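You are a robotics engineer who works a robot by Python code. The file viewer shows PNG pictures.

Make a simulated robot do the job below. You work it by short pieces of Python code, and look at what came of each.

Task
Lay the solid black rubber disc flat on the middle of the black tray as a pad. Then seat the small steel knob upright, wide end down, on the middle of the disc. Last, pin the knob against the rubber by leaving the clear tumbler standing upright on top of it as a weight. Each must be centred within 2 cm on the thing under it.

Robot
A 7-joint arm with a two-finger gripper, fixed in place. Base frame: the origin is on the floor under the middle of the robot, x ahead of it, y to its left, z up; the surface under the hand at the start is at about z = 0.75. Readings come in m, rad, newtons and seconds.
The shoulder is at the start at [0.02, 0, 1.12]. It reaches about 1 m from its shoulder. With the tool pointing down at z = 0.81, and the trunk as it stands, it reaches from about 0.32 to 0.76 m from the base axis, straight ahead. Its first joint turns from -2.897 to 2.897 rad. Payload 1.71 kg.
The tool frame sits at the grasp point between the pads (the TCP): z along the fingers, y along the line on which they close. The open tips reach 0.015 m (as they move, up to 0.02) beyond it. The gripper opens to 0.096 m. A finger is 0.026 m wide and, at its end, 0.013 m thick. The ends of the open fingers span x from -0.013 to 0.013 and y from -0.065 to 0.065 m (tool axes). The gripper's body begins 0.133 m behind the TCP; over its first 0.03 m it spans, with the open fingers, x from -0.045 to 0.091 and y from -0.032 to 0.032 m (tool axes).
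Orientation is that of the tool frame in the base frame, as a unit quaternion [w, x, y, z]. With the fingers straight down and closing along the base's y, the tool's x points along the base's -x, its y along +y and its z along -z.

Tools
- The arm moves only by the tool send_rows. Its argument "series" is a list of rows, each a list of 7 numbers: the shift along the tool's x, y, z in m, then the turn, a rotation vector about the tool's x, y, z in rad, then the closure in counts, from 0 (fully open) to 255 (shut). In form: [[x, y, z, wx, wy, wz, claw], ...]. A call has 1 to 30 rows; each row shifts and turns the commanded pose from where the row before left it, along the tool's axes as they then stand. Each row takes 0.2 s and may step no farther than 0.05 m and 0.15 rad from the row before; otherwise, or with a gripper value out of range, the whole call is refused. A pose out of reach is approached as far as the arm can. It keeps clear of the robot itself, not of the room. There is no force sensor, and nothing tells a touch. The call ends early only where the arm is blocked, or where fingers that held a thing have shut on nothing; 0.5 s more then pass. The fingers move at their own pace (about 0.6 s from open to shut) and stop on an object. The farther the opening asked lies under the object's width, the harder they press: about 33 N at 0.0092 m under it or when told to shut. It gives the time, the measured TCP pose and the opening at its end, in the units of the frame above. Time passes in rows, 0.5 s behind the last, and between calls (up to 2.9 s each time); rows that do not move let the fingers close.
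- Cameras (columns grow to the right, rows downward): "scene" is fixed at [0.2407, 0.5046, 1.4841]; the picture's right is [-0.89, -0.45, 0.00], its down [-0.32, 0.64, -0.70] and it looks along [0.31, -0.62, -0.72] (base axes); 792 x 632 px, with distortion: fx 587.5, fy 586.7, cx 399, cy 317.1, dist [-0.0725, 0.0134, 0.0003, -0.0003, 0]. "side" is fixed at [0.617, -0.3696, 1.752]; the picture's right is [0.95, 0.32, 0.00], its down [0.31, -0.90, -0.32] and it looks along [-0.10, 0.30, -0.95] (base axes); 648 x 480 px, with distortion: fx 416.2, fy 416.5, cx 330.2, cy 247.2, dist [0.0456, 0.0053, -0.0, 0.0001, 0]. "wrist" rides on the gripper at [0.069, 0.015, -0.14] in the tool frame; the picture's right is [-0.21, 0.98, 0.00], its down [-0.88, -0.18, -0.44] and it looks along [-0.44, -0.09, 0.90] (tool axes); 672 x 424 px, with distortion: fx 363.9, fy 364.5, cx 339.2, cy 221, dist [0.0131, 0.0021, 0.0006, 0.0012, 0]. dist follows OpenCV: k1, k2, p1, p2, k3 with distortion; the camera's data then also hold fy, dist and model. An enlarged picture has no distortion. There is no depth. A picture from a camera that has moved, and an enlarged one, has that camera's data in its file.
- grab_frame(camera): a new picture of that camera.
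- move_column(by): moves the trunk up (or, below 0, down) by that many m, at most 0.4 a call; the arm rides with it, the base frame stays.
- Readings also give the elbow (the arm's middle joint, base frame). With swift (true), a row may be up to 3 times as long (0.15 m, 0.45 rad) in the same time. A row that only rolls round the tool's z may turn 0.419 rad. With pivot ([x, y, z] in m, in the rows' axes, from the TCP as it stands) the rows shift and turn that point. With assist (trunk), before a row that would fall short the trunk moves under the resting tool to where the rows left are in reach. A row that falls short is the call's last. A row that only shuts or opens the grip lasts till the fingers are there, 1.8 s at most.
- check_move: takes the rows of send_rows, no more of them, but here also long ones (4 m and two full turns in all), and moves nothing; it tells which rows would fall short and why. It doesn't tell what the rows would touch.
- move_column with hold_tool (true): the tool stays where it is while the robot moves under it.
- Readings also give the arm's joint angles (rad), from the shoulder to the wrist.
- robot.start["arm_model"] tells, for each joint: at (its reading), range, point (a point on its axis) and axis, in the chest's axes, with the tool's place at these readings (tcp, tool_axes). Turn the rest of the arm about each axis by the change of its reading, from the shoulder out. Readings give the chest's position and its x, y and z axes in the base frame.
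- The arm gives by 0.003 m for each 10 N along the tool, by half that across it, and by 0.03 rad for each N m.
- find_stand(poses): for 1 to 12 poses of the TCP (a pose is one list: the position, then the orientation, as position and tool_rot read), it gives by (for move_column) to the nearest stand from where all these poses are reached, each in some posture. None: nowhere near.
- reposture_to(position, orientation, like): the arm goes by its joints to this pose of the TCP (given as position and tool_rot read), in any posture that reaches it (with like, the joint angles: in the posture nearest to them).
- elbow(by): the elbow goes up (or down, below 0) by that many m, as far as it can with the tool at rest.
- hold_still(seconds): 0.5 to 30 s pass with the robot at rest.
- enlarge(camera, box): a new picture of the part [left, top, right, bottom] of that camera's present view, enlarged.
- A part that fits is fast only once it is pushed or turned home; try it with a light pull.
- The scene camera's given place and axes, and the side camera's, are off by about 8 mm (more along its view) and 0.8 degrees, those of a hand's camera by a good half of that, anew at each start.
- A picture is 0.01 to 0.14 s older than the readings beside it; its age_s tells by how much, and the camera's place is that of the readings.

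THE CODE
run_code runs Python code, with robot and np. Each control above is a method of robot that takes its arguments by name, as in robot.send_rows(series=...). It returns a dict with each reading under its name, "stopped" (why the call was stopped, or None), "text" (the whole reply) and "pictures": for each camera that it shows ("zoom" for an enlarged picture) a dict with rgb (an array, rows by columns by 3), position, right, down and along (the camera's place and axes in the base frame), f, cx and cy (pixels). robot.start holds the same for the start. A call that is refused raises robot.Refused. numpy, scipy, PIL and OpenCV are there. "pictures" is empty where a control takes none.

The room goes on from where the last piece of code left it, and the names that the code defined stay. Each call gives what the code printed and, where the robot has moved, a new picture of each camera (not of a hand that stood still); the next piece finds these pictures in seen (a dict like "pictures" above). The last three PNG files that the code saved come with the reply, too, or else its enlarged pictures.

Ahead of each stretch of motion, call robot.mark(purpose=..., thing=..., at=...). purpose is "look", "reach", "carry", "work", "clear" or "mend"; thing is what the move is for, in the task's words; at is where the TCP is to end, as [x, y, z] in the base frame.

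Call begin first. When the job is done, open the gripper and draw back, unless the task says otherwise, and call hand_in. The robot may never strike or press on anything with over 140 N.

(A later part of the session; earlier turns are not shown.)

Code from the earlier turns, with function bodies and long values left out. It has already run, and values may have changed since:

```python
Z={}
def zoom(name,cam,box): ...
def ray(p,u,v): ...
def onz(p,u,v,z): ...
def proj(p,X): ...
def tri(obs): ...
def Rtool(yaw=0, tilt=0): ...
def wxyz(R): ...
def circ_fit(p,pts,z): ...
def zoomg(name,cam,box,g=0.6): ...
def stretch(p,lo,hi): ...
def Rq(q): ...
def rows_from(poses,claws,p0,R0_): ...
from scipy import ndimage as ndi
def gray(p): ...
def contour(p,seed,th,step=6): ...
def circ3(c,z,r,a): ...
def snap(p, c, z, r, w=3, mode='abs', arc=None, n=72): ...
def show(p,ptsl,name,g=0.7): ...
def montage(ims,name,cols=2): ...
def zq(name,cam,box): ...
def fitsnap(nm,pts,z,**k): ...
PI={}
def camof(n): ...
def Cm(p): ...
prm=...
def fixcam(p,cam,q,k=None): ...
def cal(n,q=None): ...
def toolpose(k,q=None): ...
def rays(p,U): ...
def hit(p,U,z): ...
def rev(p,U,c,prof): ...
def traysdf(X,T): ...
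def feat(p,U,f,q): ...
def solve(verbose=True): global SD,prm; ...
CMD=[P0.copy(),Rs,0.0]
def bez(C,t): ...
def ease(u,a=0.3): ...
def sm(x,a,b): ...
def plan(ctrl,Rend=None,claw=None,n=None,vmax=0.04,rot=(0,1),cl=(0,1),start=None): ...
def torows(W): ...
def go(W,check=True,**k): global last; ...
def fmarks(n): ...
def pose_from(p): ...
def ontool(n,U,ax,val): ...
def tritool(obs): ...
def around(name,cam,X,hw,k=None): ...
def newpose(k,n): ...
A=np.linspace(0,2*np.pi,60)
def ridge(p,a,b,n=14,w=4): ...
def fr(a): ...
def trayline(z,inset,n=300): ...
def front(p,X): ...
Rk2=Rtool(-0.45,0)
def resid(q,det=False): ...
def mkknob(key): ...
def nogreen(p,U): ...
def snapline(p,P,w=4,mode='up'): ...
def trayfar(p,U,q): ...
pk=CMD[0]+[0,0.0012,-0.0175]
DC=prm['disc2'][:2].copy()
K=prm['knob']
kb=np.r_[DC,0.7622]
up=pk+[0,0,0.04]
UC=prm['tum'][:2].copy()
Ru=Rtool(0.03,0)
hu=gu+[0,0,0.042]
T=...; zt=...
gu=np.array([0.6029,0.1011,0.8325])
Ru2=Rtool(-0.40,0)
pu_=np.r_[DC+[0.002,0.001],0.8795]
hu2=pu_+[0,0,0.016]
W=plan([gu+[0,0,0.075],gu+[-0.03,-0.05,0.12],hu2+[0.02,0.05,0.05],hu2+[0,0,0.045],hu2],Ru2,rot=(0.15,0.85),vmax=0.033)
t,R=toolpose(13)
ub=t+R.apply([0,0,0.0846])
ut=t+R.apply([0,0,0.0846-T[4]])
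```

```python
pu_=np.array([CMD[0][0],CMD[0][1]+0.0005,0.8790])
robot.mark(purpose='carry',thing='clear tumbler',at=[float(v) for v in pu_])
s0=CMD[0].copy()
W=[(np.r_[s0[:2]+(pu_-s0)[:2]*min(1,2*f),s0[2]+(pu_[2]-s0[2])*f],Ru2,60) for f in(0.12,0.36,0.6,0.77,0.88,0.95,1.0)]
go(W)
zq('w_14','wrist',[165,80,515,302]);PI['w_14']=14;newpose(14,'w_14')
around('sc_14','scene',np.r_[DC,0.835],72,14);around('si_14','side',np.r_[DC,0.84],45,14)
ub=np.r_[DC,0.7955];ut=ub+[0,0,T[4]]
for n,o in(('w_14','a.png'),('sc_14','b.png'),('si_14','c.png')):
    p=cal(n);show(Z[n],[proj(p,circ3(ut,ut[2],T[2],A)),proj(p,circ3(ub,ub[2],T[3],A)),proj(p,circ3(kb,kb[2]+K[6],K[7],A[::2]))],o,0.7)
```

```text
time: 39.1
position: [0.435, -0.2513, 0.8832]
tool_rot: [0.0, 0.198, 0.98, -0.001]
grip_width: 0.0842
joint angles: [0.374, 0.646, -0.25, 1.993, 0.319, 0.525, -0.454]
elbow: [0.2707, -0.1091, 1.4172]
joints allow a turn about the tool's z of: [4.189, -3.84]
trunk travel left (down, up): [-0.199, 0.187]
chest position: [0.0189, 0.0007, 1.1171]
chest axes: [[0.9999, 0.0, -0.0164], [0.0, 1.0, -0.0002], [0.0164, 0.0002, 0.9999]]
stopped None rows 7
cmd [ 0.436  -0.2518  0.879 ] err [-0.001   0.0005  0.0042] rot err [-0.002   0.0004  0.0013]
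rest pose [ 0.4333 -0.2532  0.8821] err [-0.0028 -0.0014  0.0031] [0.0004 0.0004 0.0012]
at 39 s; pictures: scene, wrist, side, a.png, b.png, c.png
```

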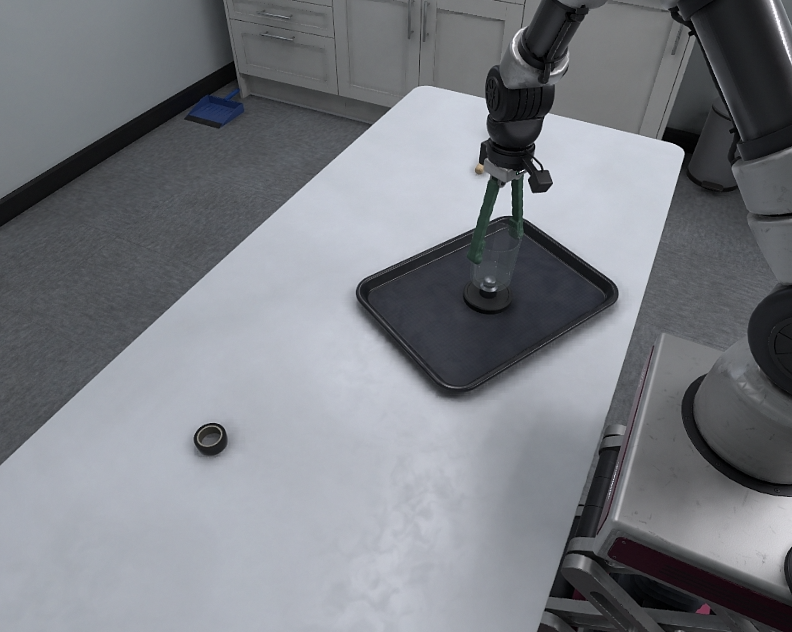

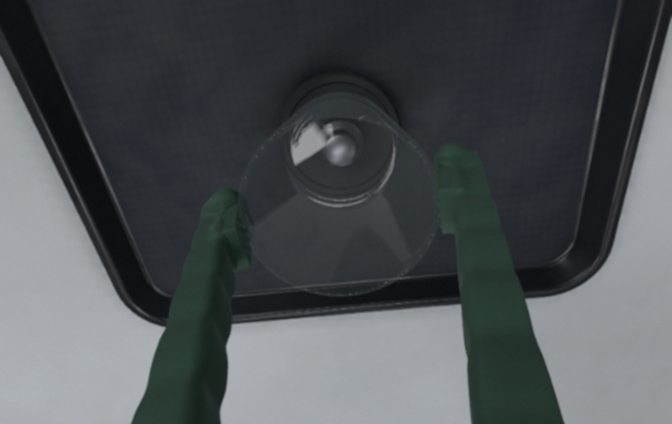

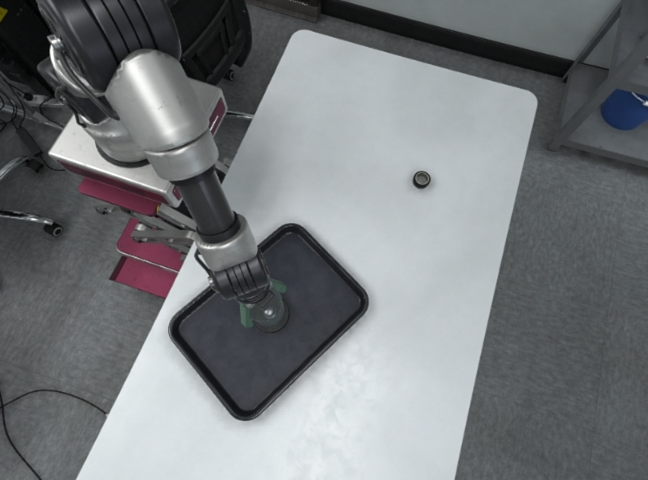

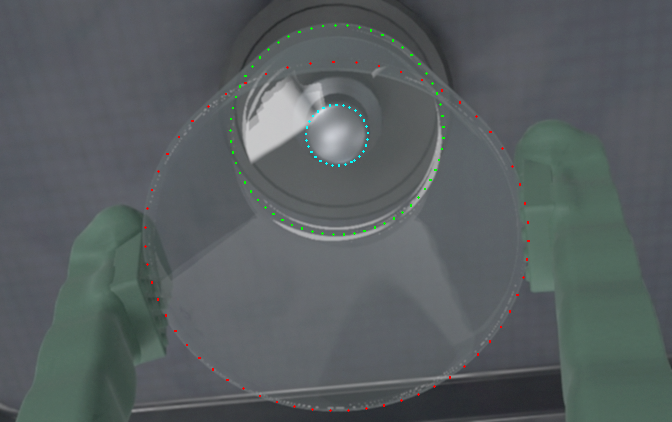

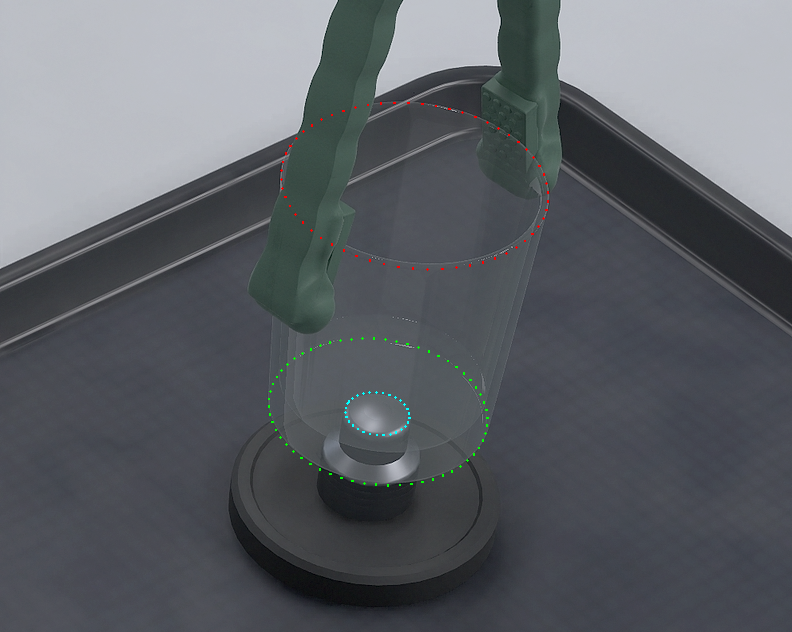

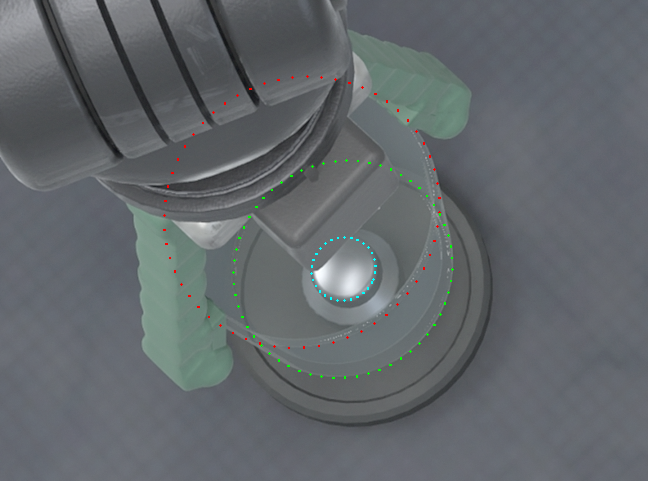

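```python
a=pu_+[0,0,0.002];end=pu_+[-0.015,0.012,0.12]
robot.mark(purpose='clear',thing='clear tumbler',at=[float(v) for v in end])
W=[(a,Ru2,48),(a,Ru2,37),(a,Ru2,27),(a,Ru2,14),(a,Ru2,0)]
go(W)
if last['grip_width']>0.093 and last['stopped'] is None:
    go(plan([a+[0,0,0.06],a+[0,0,0.09],end],n=7))
    zq('w_15','wrist',[215,20,465,240]);PI['w_15']=15;newpose(15,'w_15')
    around('sc_15','scene',np.r_[DC,0.825],72,15);around('si_15','side',np.r_[DC,0.82],45,15)
    for n,o in(('w_15','a.png'),('sc_15','b.png'),('si_15','c.png')):
        p=cal(n);show(Z[n],[proj(p,circ3(ut,ut[2],T[2],A)),proj(p,circ3(ub,ub[2],T[3],A)),proj(p,circ3(kb,kb[2]+K[6],K[7],A[::2])),proj(p,circ3(prm['tray'][:2],0.7603,0.044,A))],o,0.7)
```

```text
time: 40.9
position: [0.4351, -0.2508, 0.8805]
tool_rot: [0.0, 0.198, 0.98, -0.001]
grip_width: 0.0957
joint angles: [0.375, 0.648, -0.248, 1.995, 0.319, 0.522, -0.454]
elbow: [0.2723, -0.1082, 1.416]
joints allow a turn about the tool's z of: [4.189, -3.84]
trunk travel left (down, up): [-0.199, 0.187]
chest position: [0.019, 0.0003, 1.1171]
chest axes: [[0.9999, 0.0, -0.0165], [0.0, 1.0, 0.0002], [0.0165, -0.0002, 0.9999]]
stopped None rows 5
cmd [ 0.436  -0.2518  0.881 ] err [-0.0009  0.001  -0.0005] rot err [-0.002   0.0004  0.0013]
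time: 42.7
position: [0.4181, -0.2382, 0.9994]
tool_rot: [0.0, 0.198, 0.98, -0.001]
grip_width: 0.0957
joint angles: [0.262, 0.401, -0.377, 1.995, 0.223, 0.77, -0.372]
elbow: [0.2004, -0.0647, 1.4754]
joints allow a turn about the tool's z of: [4.189, -3.84]
trunk travel left (down, up): [-0.199, 0.187]
chest position: [0.0193, 0.0004, 1.1192]
chest axes: [[0.9999, 0.0, -0.0167], [0.0, 1.0, -0.0001], [0.0167, 0.0001, 0.9999]]
stopped None rows 7
cmd [ 0.421  -0.2398  0.999 ] err [-0.0029  0.0016  0.0004] rot err [-0.002   0.0004  0.0013]
rest pose [ 0.4176 -0.24    0.9997] err [-0.0034 -0.0001  0.0007] [ 0.     -0.0004  0.0006]
at 43 s; pictures: scene, wrist, side, a.png, b.png, c.png
```

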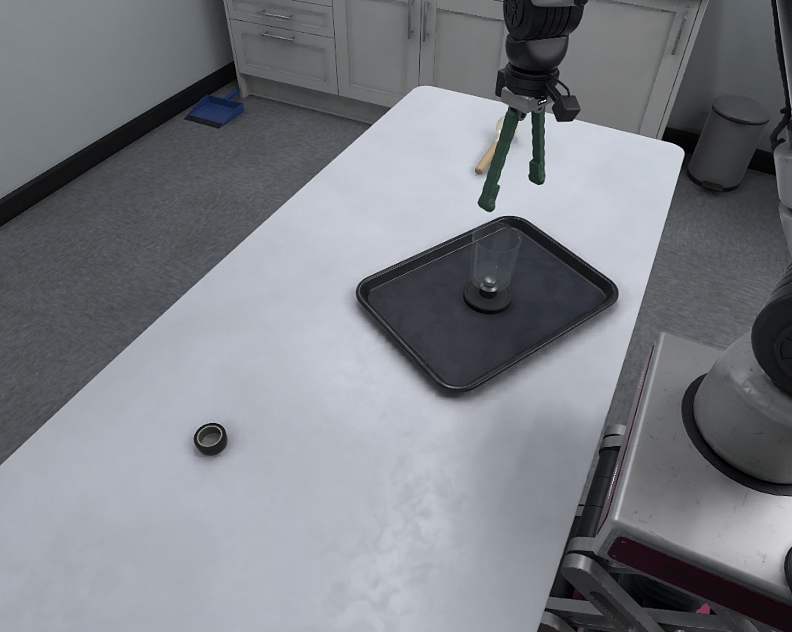

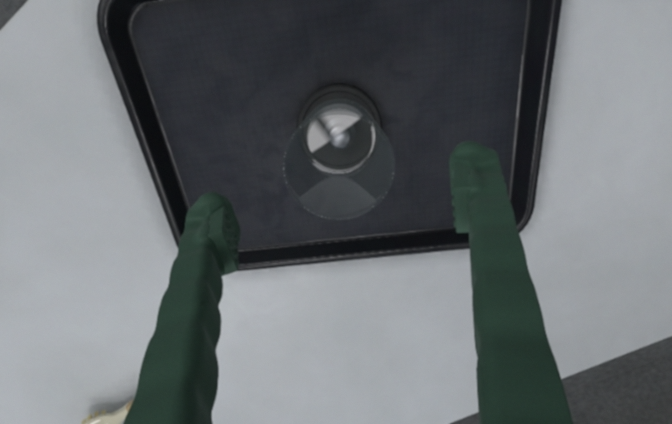

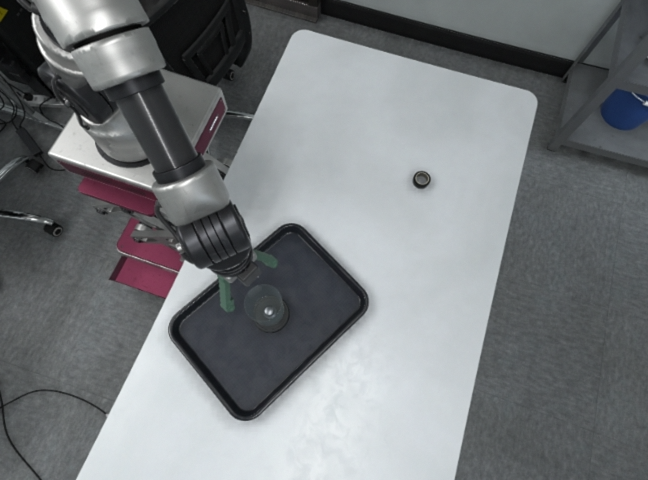

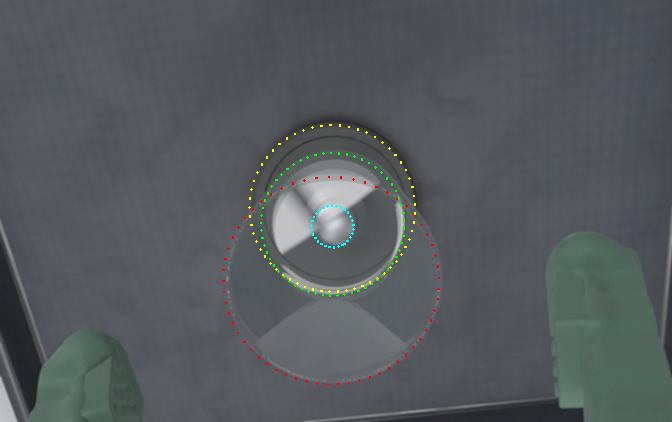

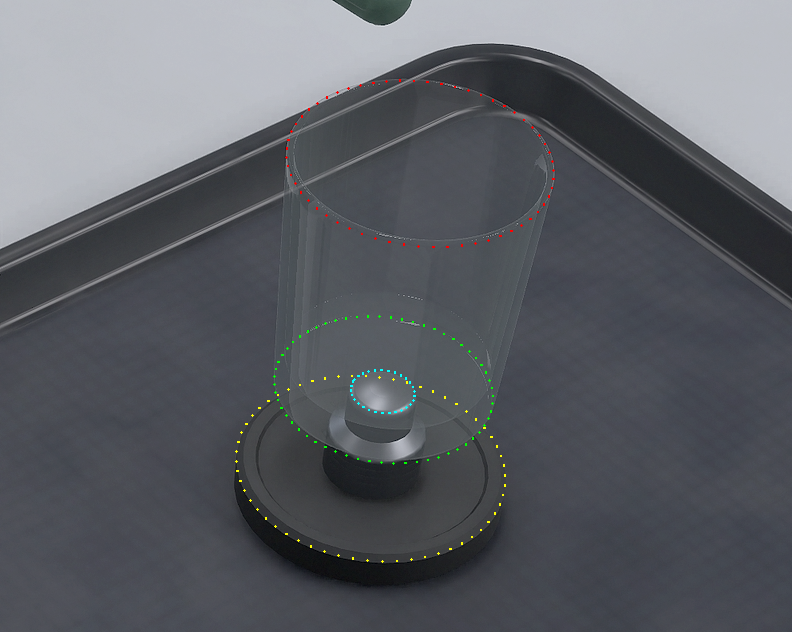

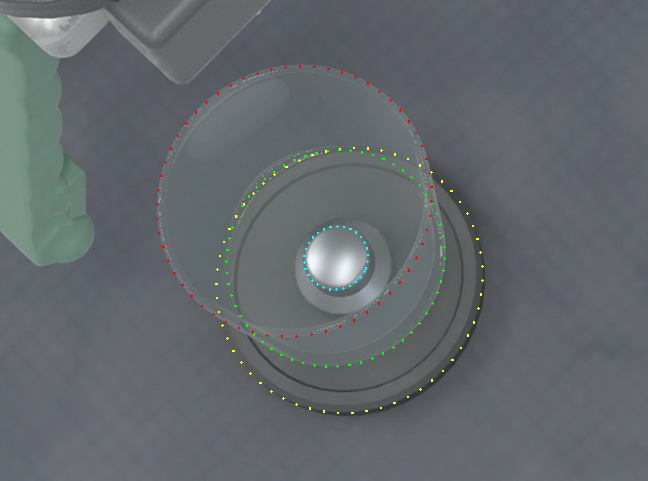

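```python
robot.hold_still(seconds=2)
around('sc_16','scene',np.r_[DC,0.825],72);around('si_16','side',np.r_[DC,0.82],45)
for n,o in(('sc_16','b.png'),('si_16','c.png')):
    p=cal(n);show(Z[n],[proj(p,circ3(ut,ut[2],T[2],A)),proj(p,circ3(ub,ub[2],T[3],A))],o,0.7)
    d=np.abs(ndi.gaussian_filter(gray(Z[n])-gray(Z[n[:3]+'15']),1.5));print(n,d.mean(),d.max())
```

```text
sc_16 0.1928624838906777 18.889500971700038
si_16 0.33100251503628625 42.54264561411722
at 45 s; pictures: scene, wrist, side, b.png, c.png
```

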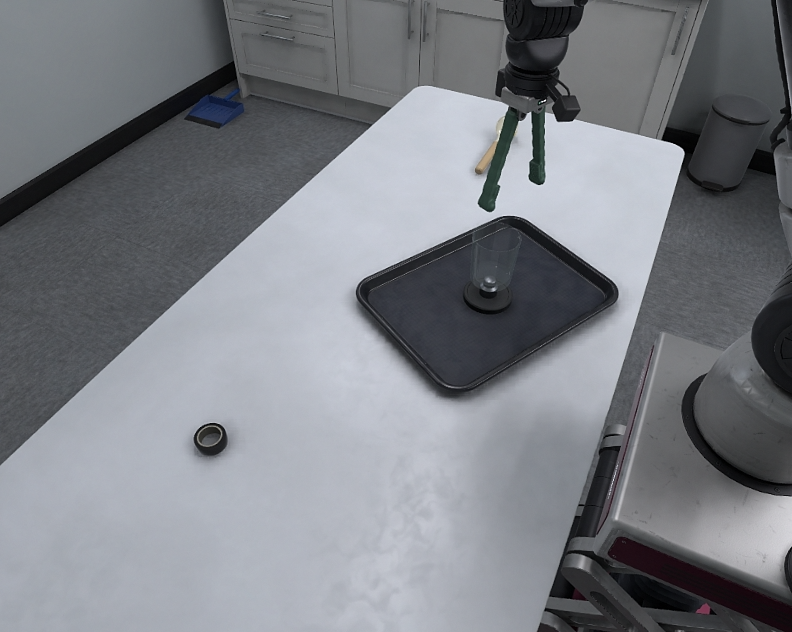

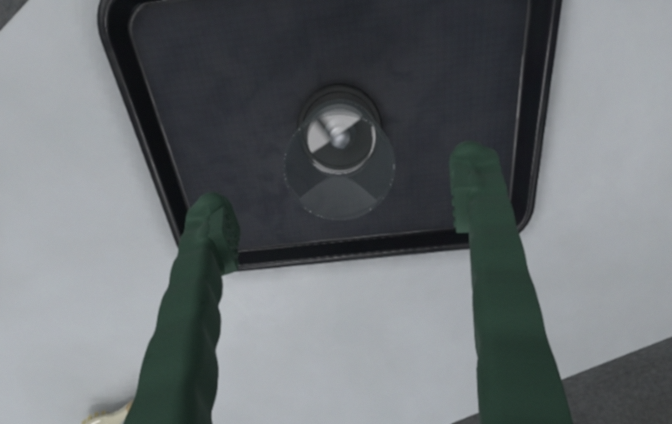

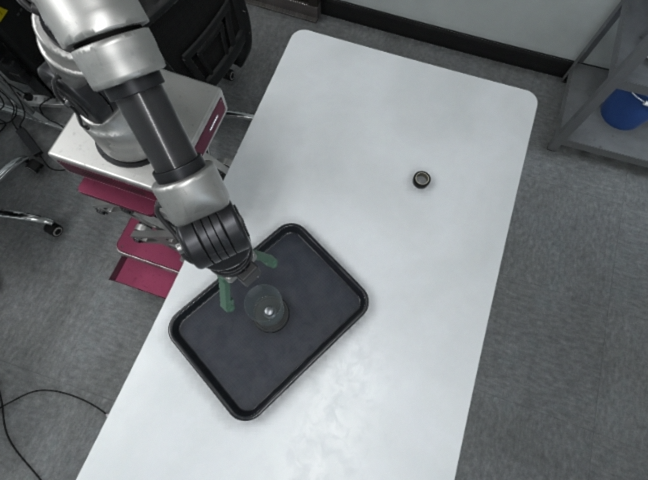

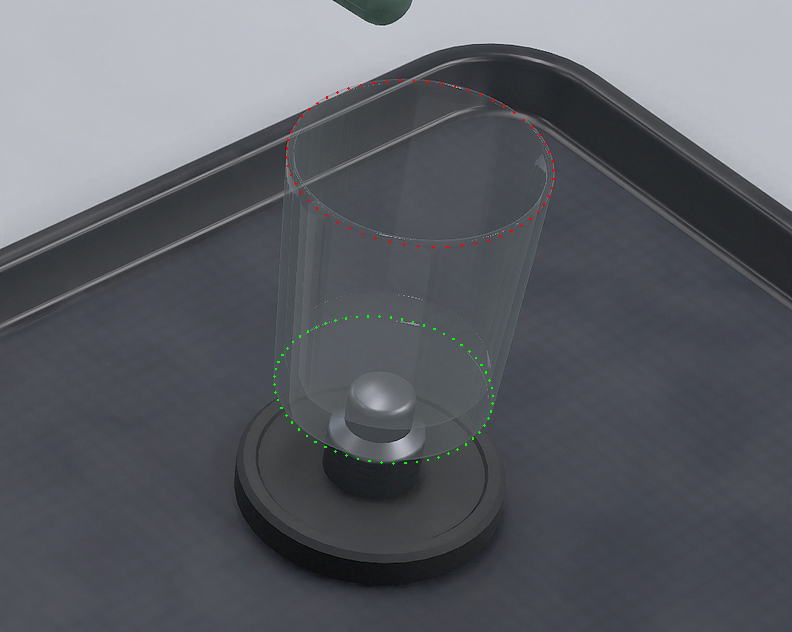

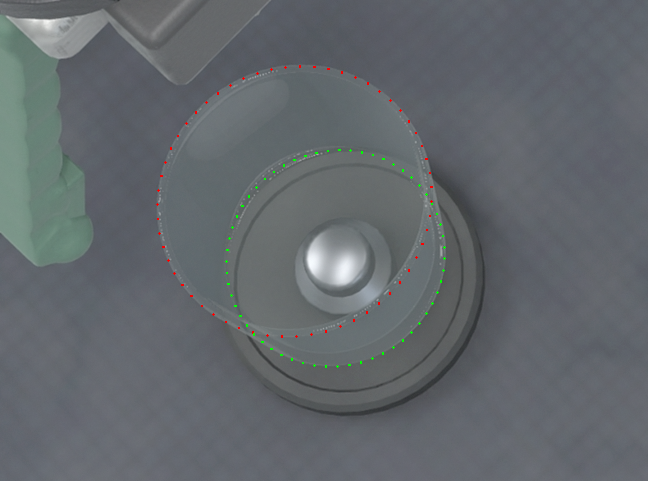

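Request:
hand_in()

```text
Handed in.
```

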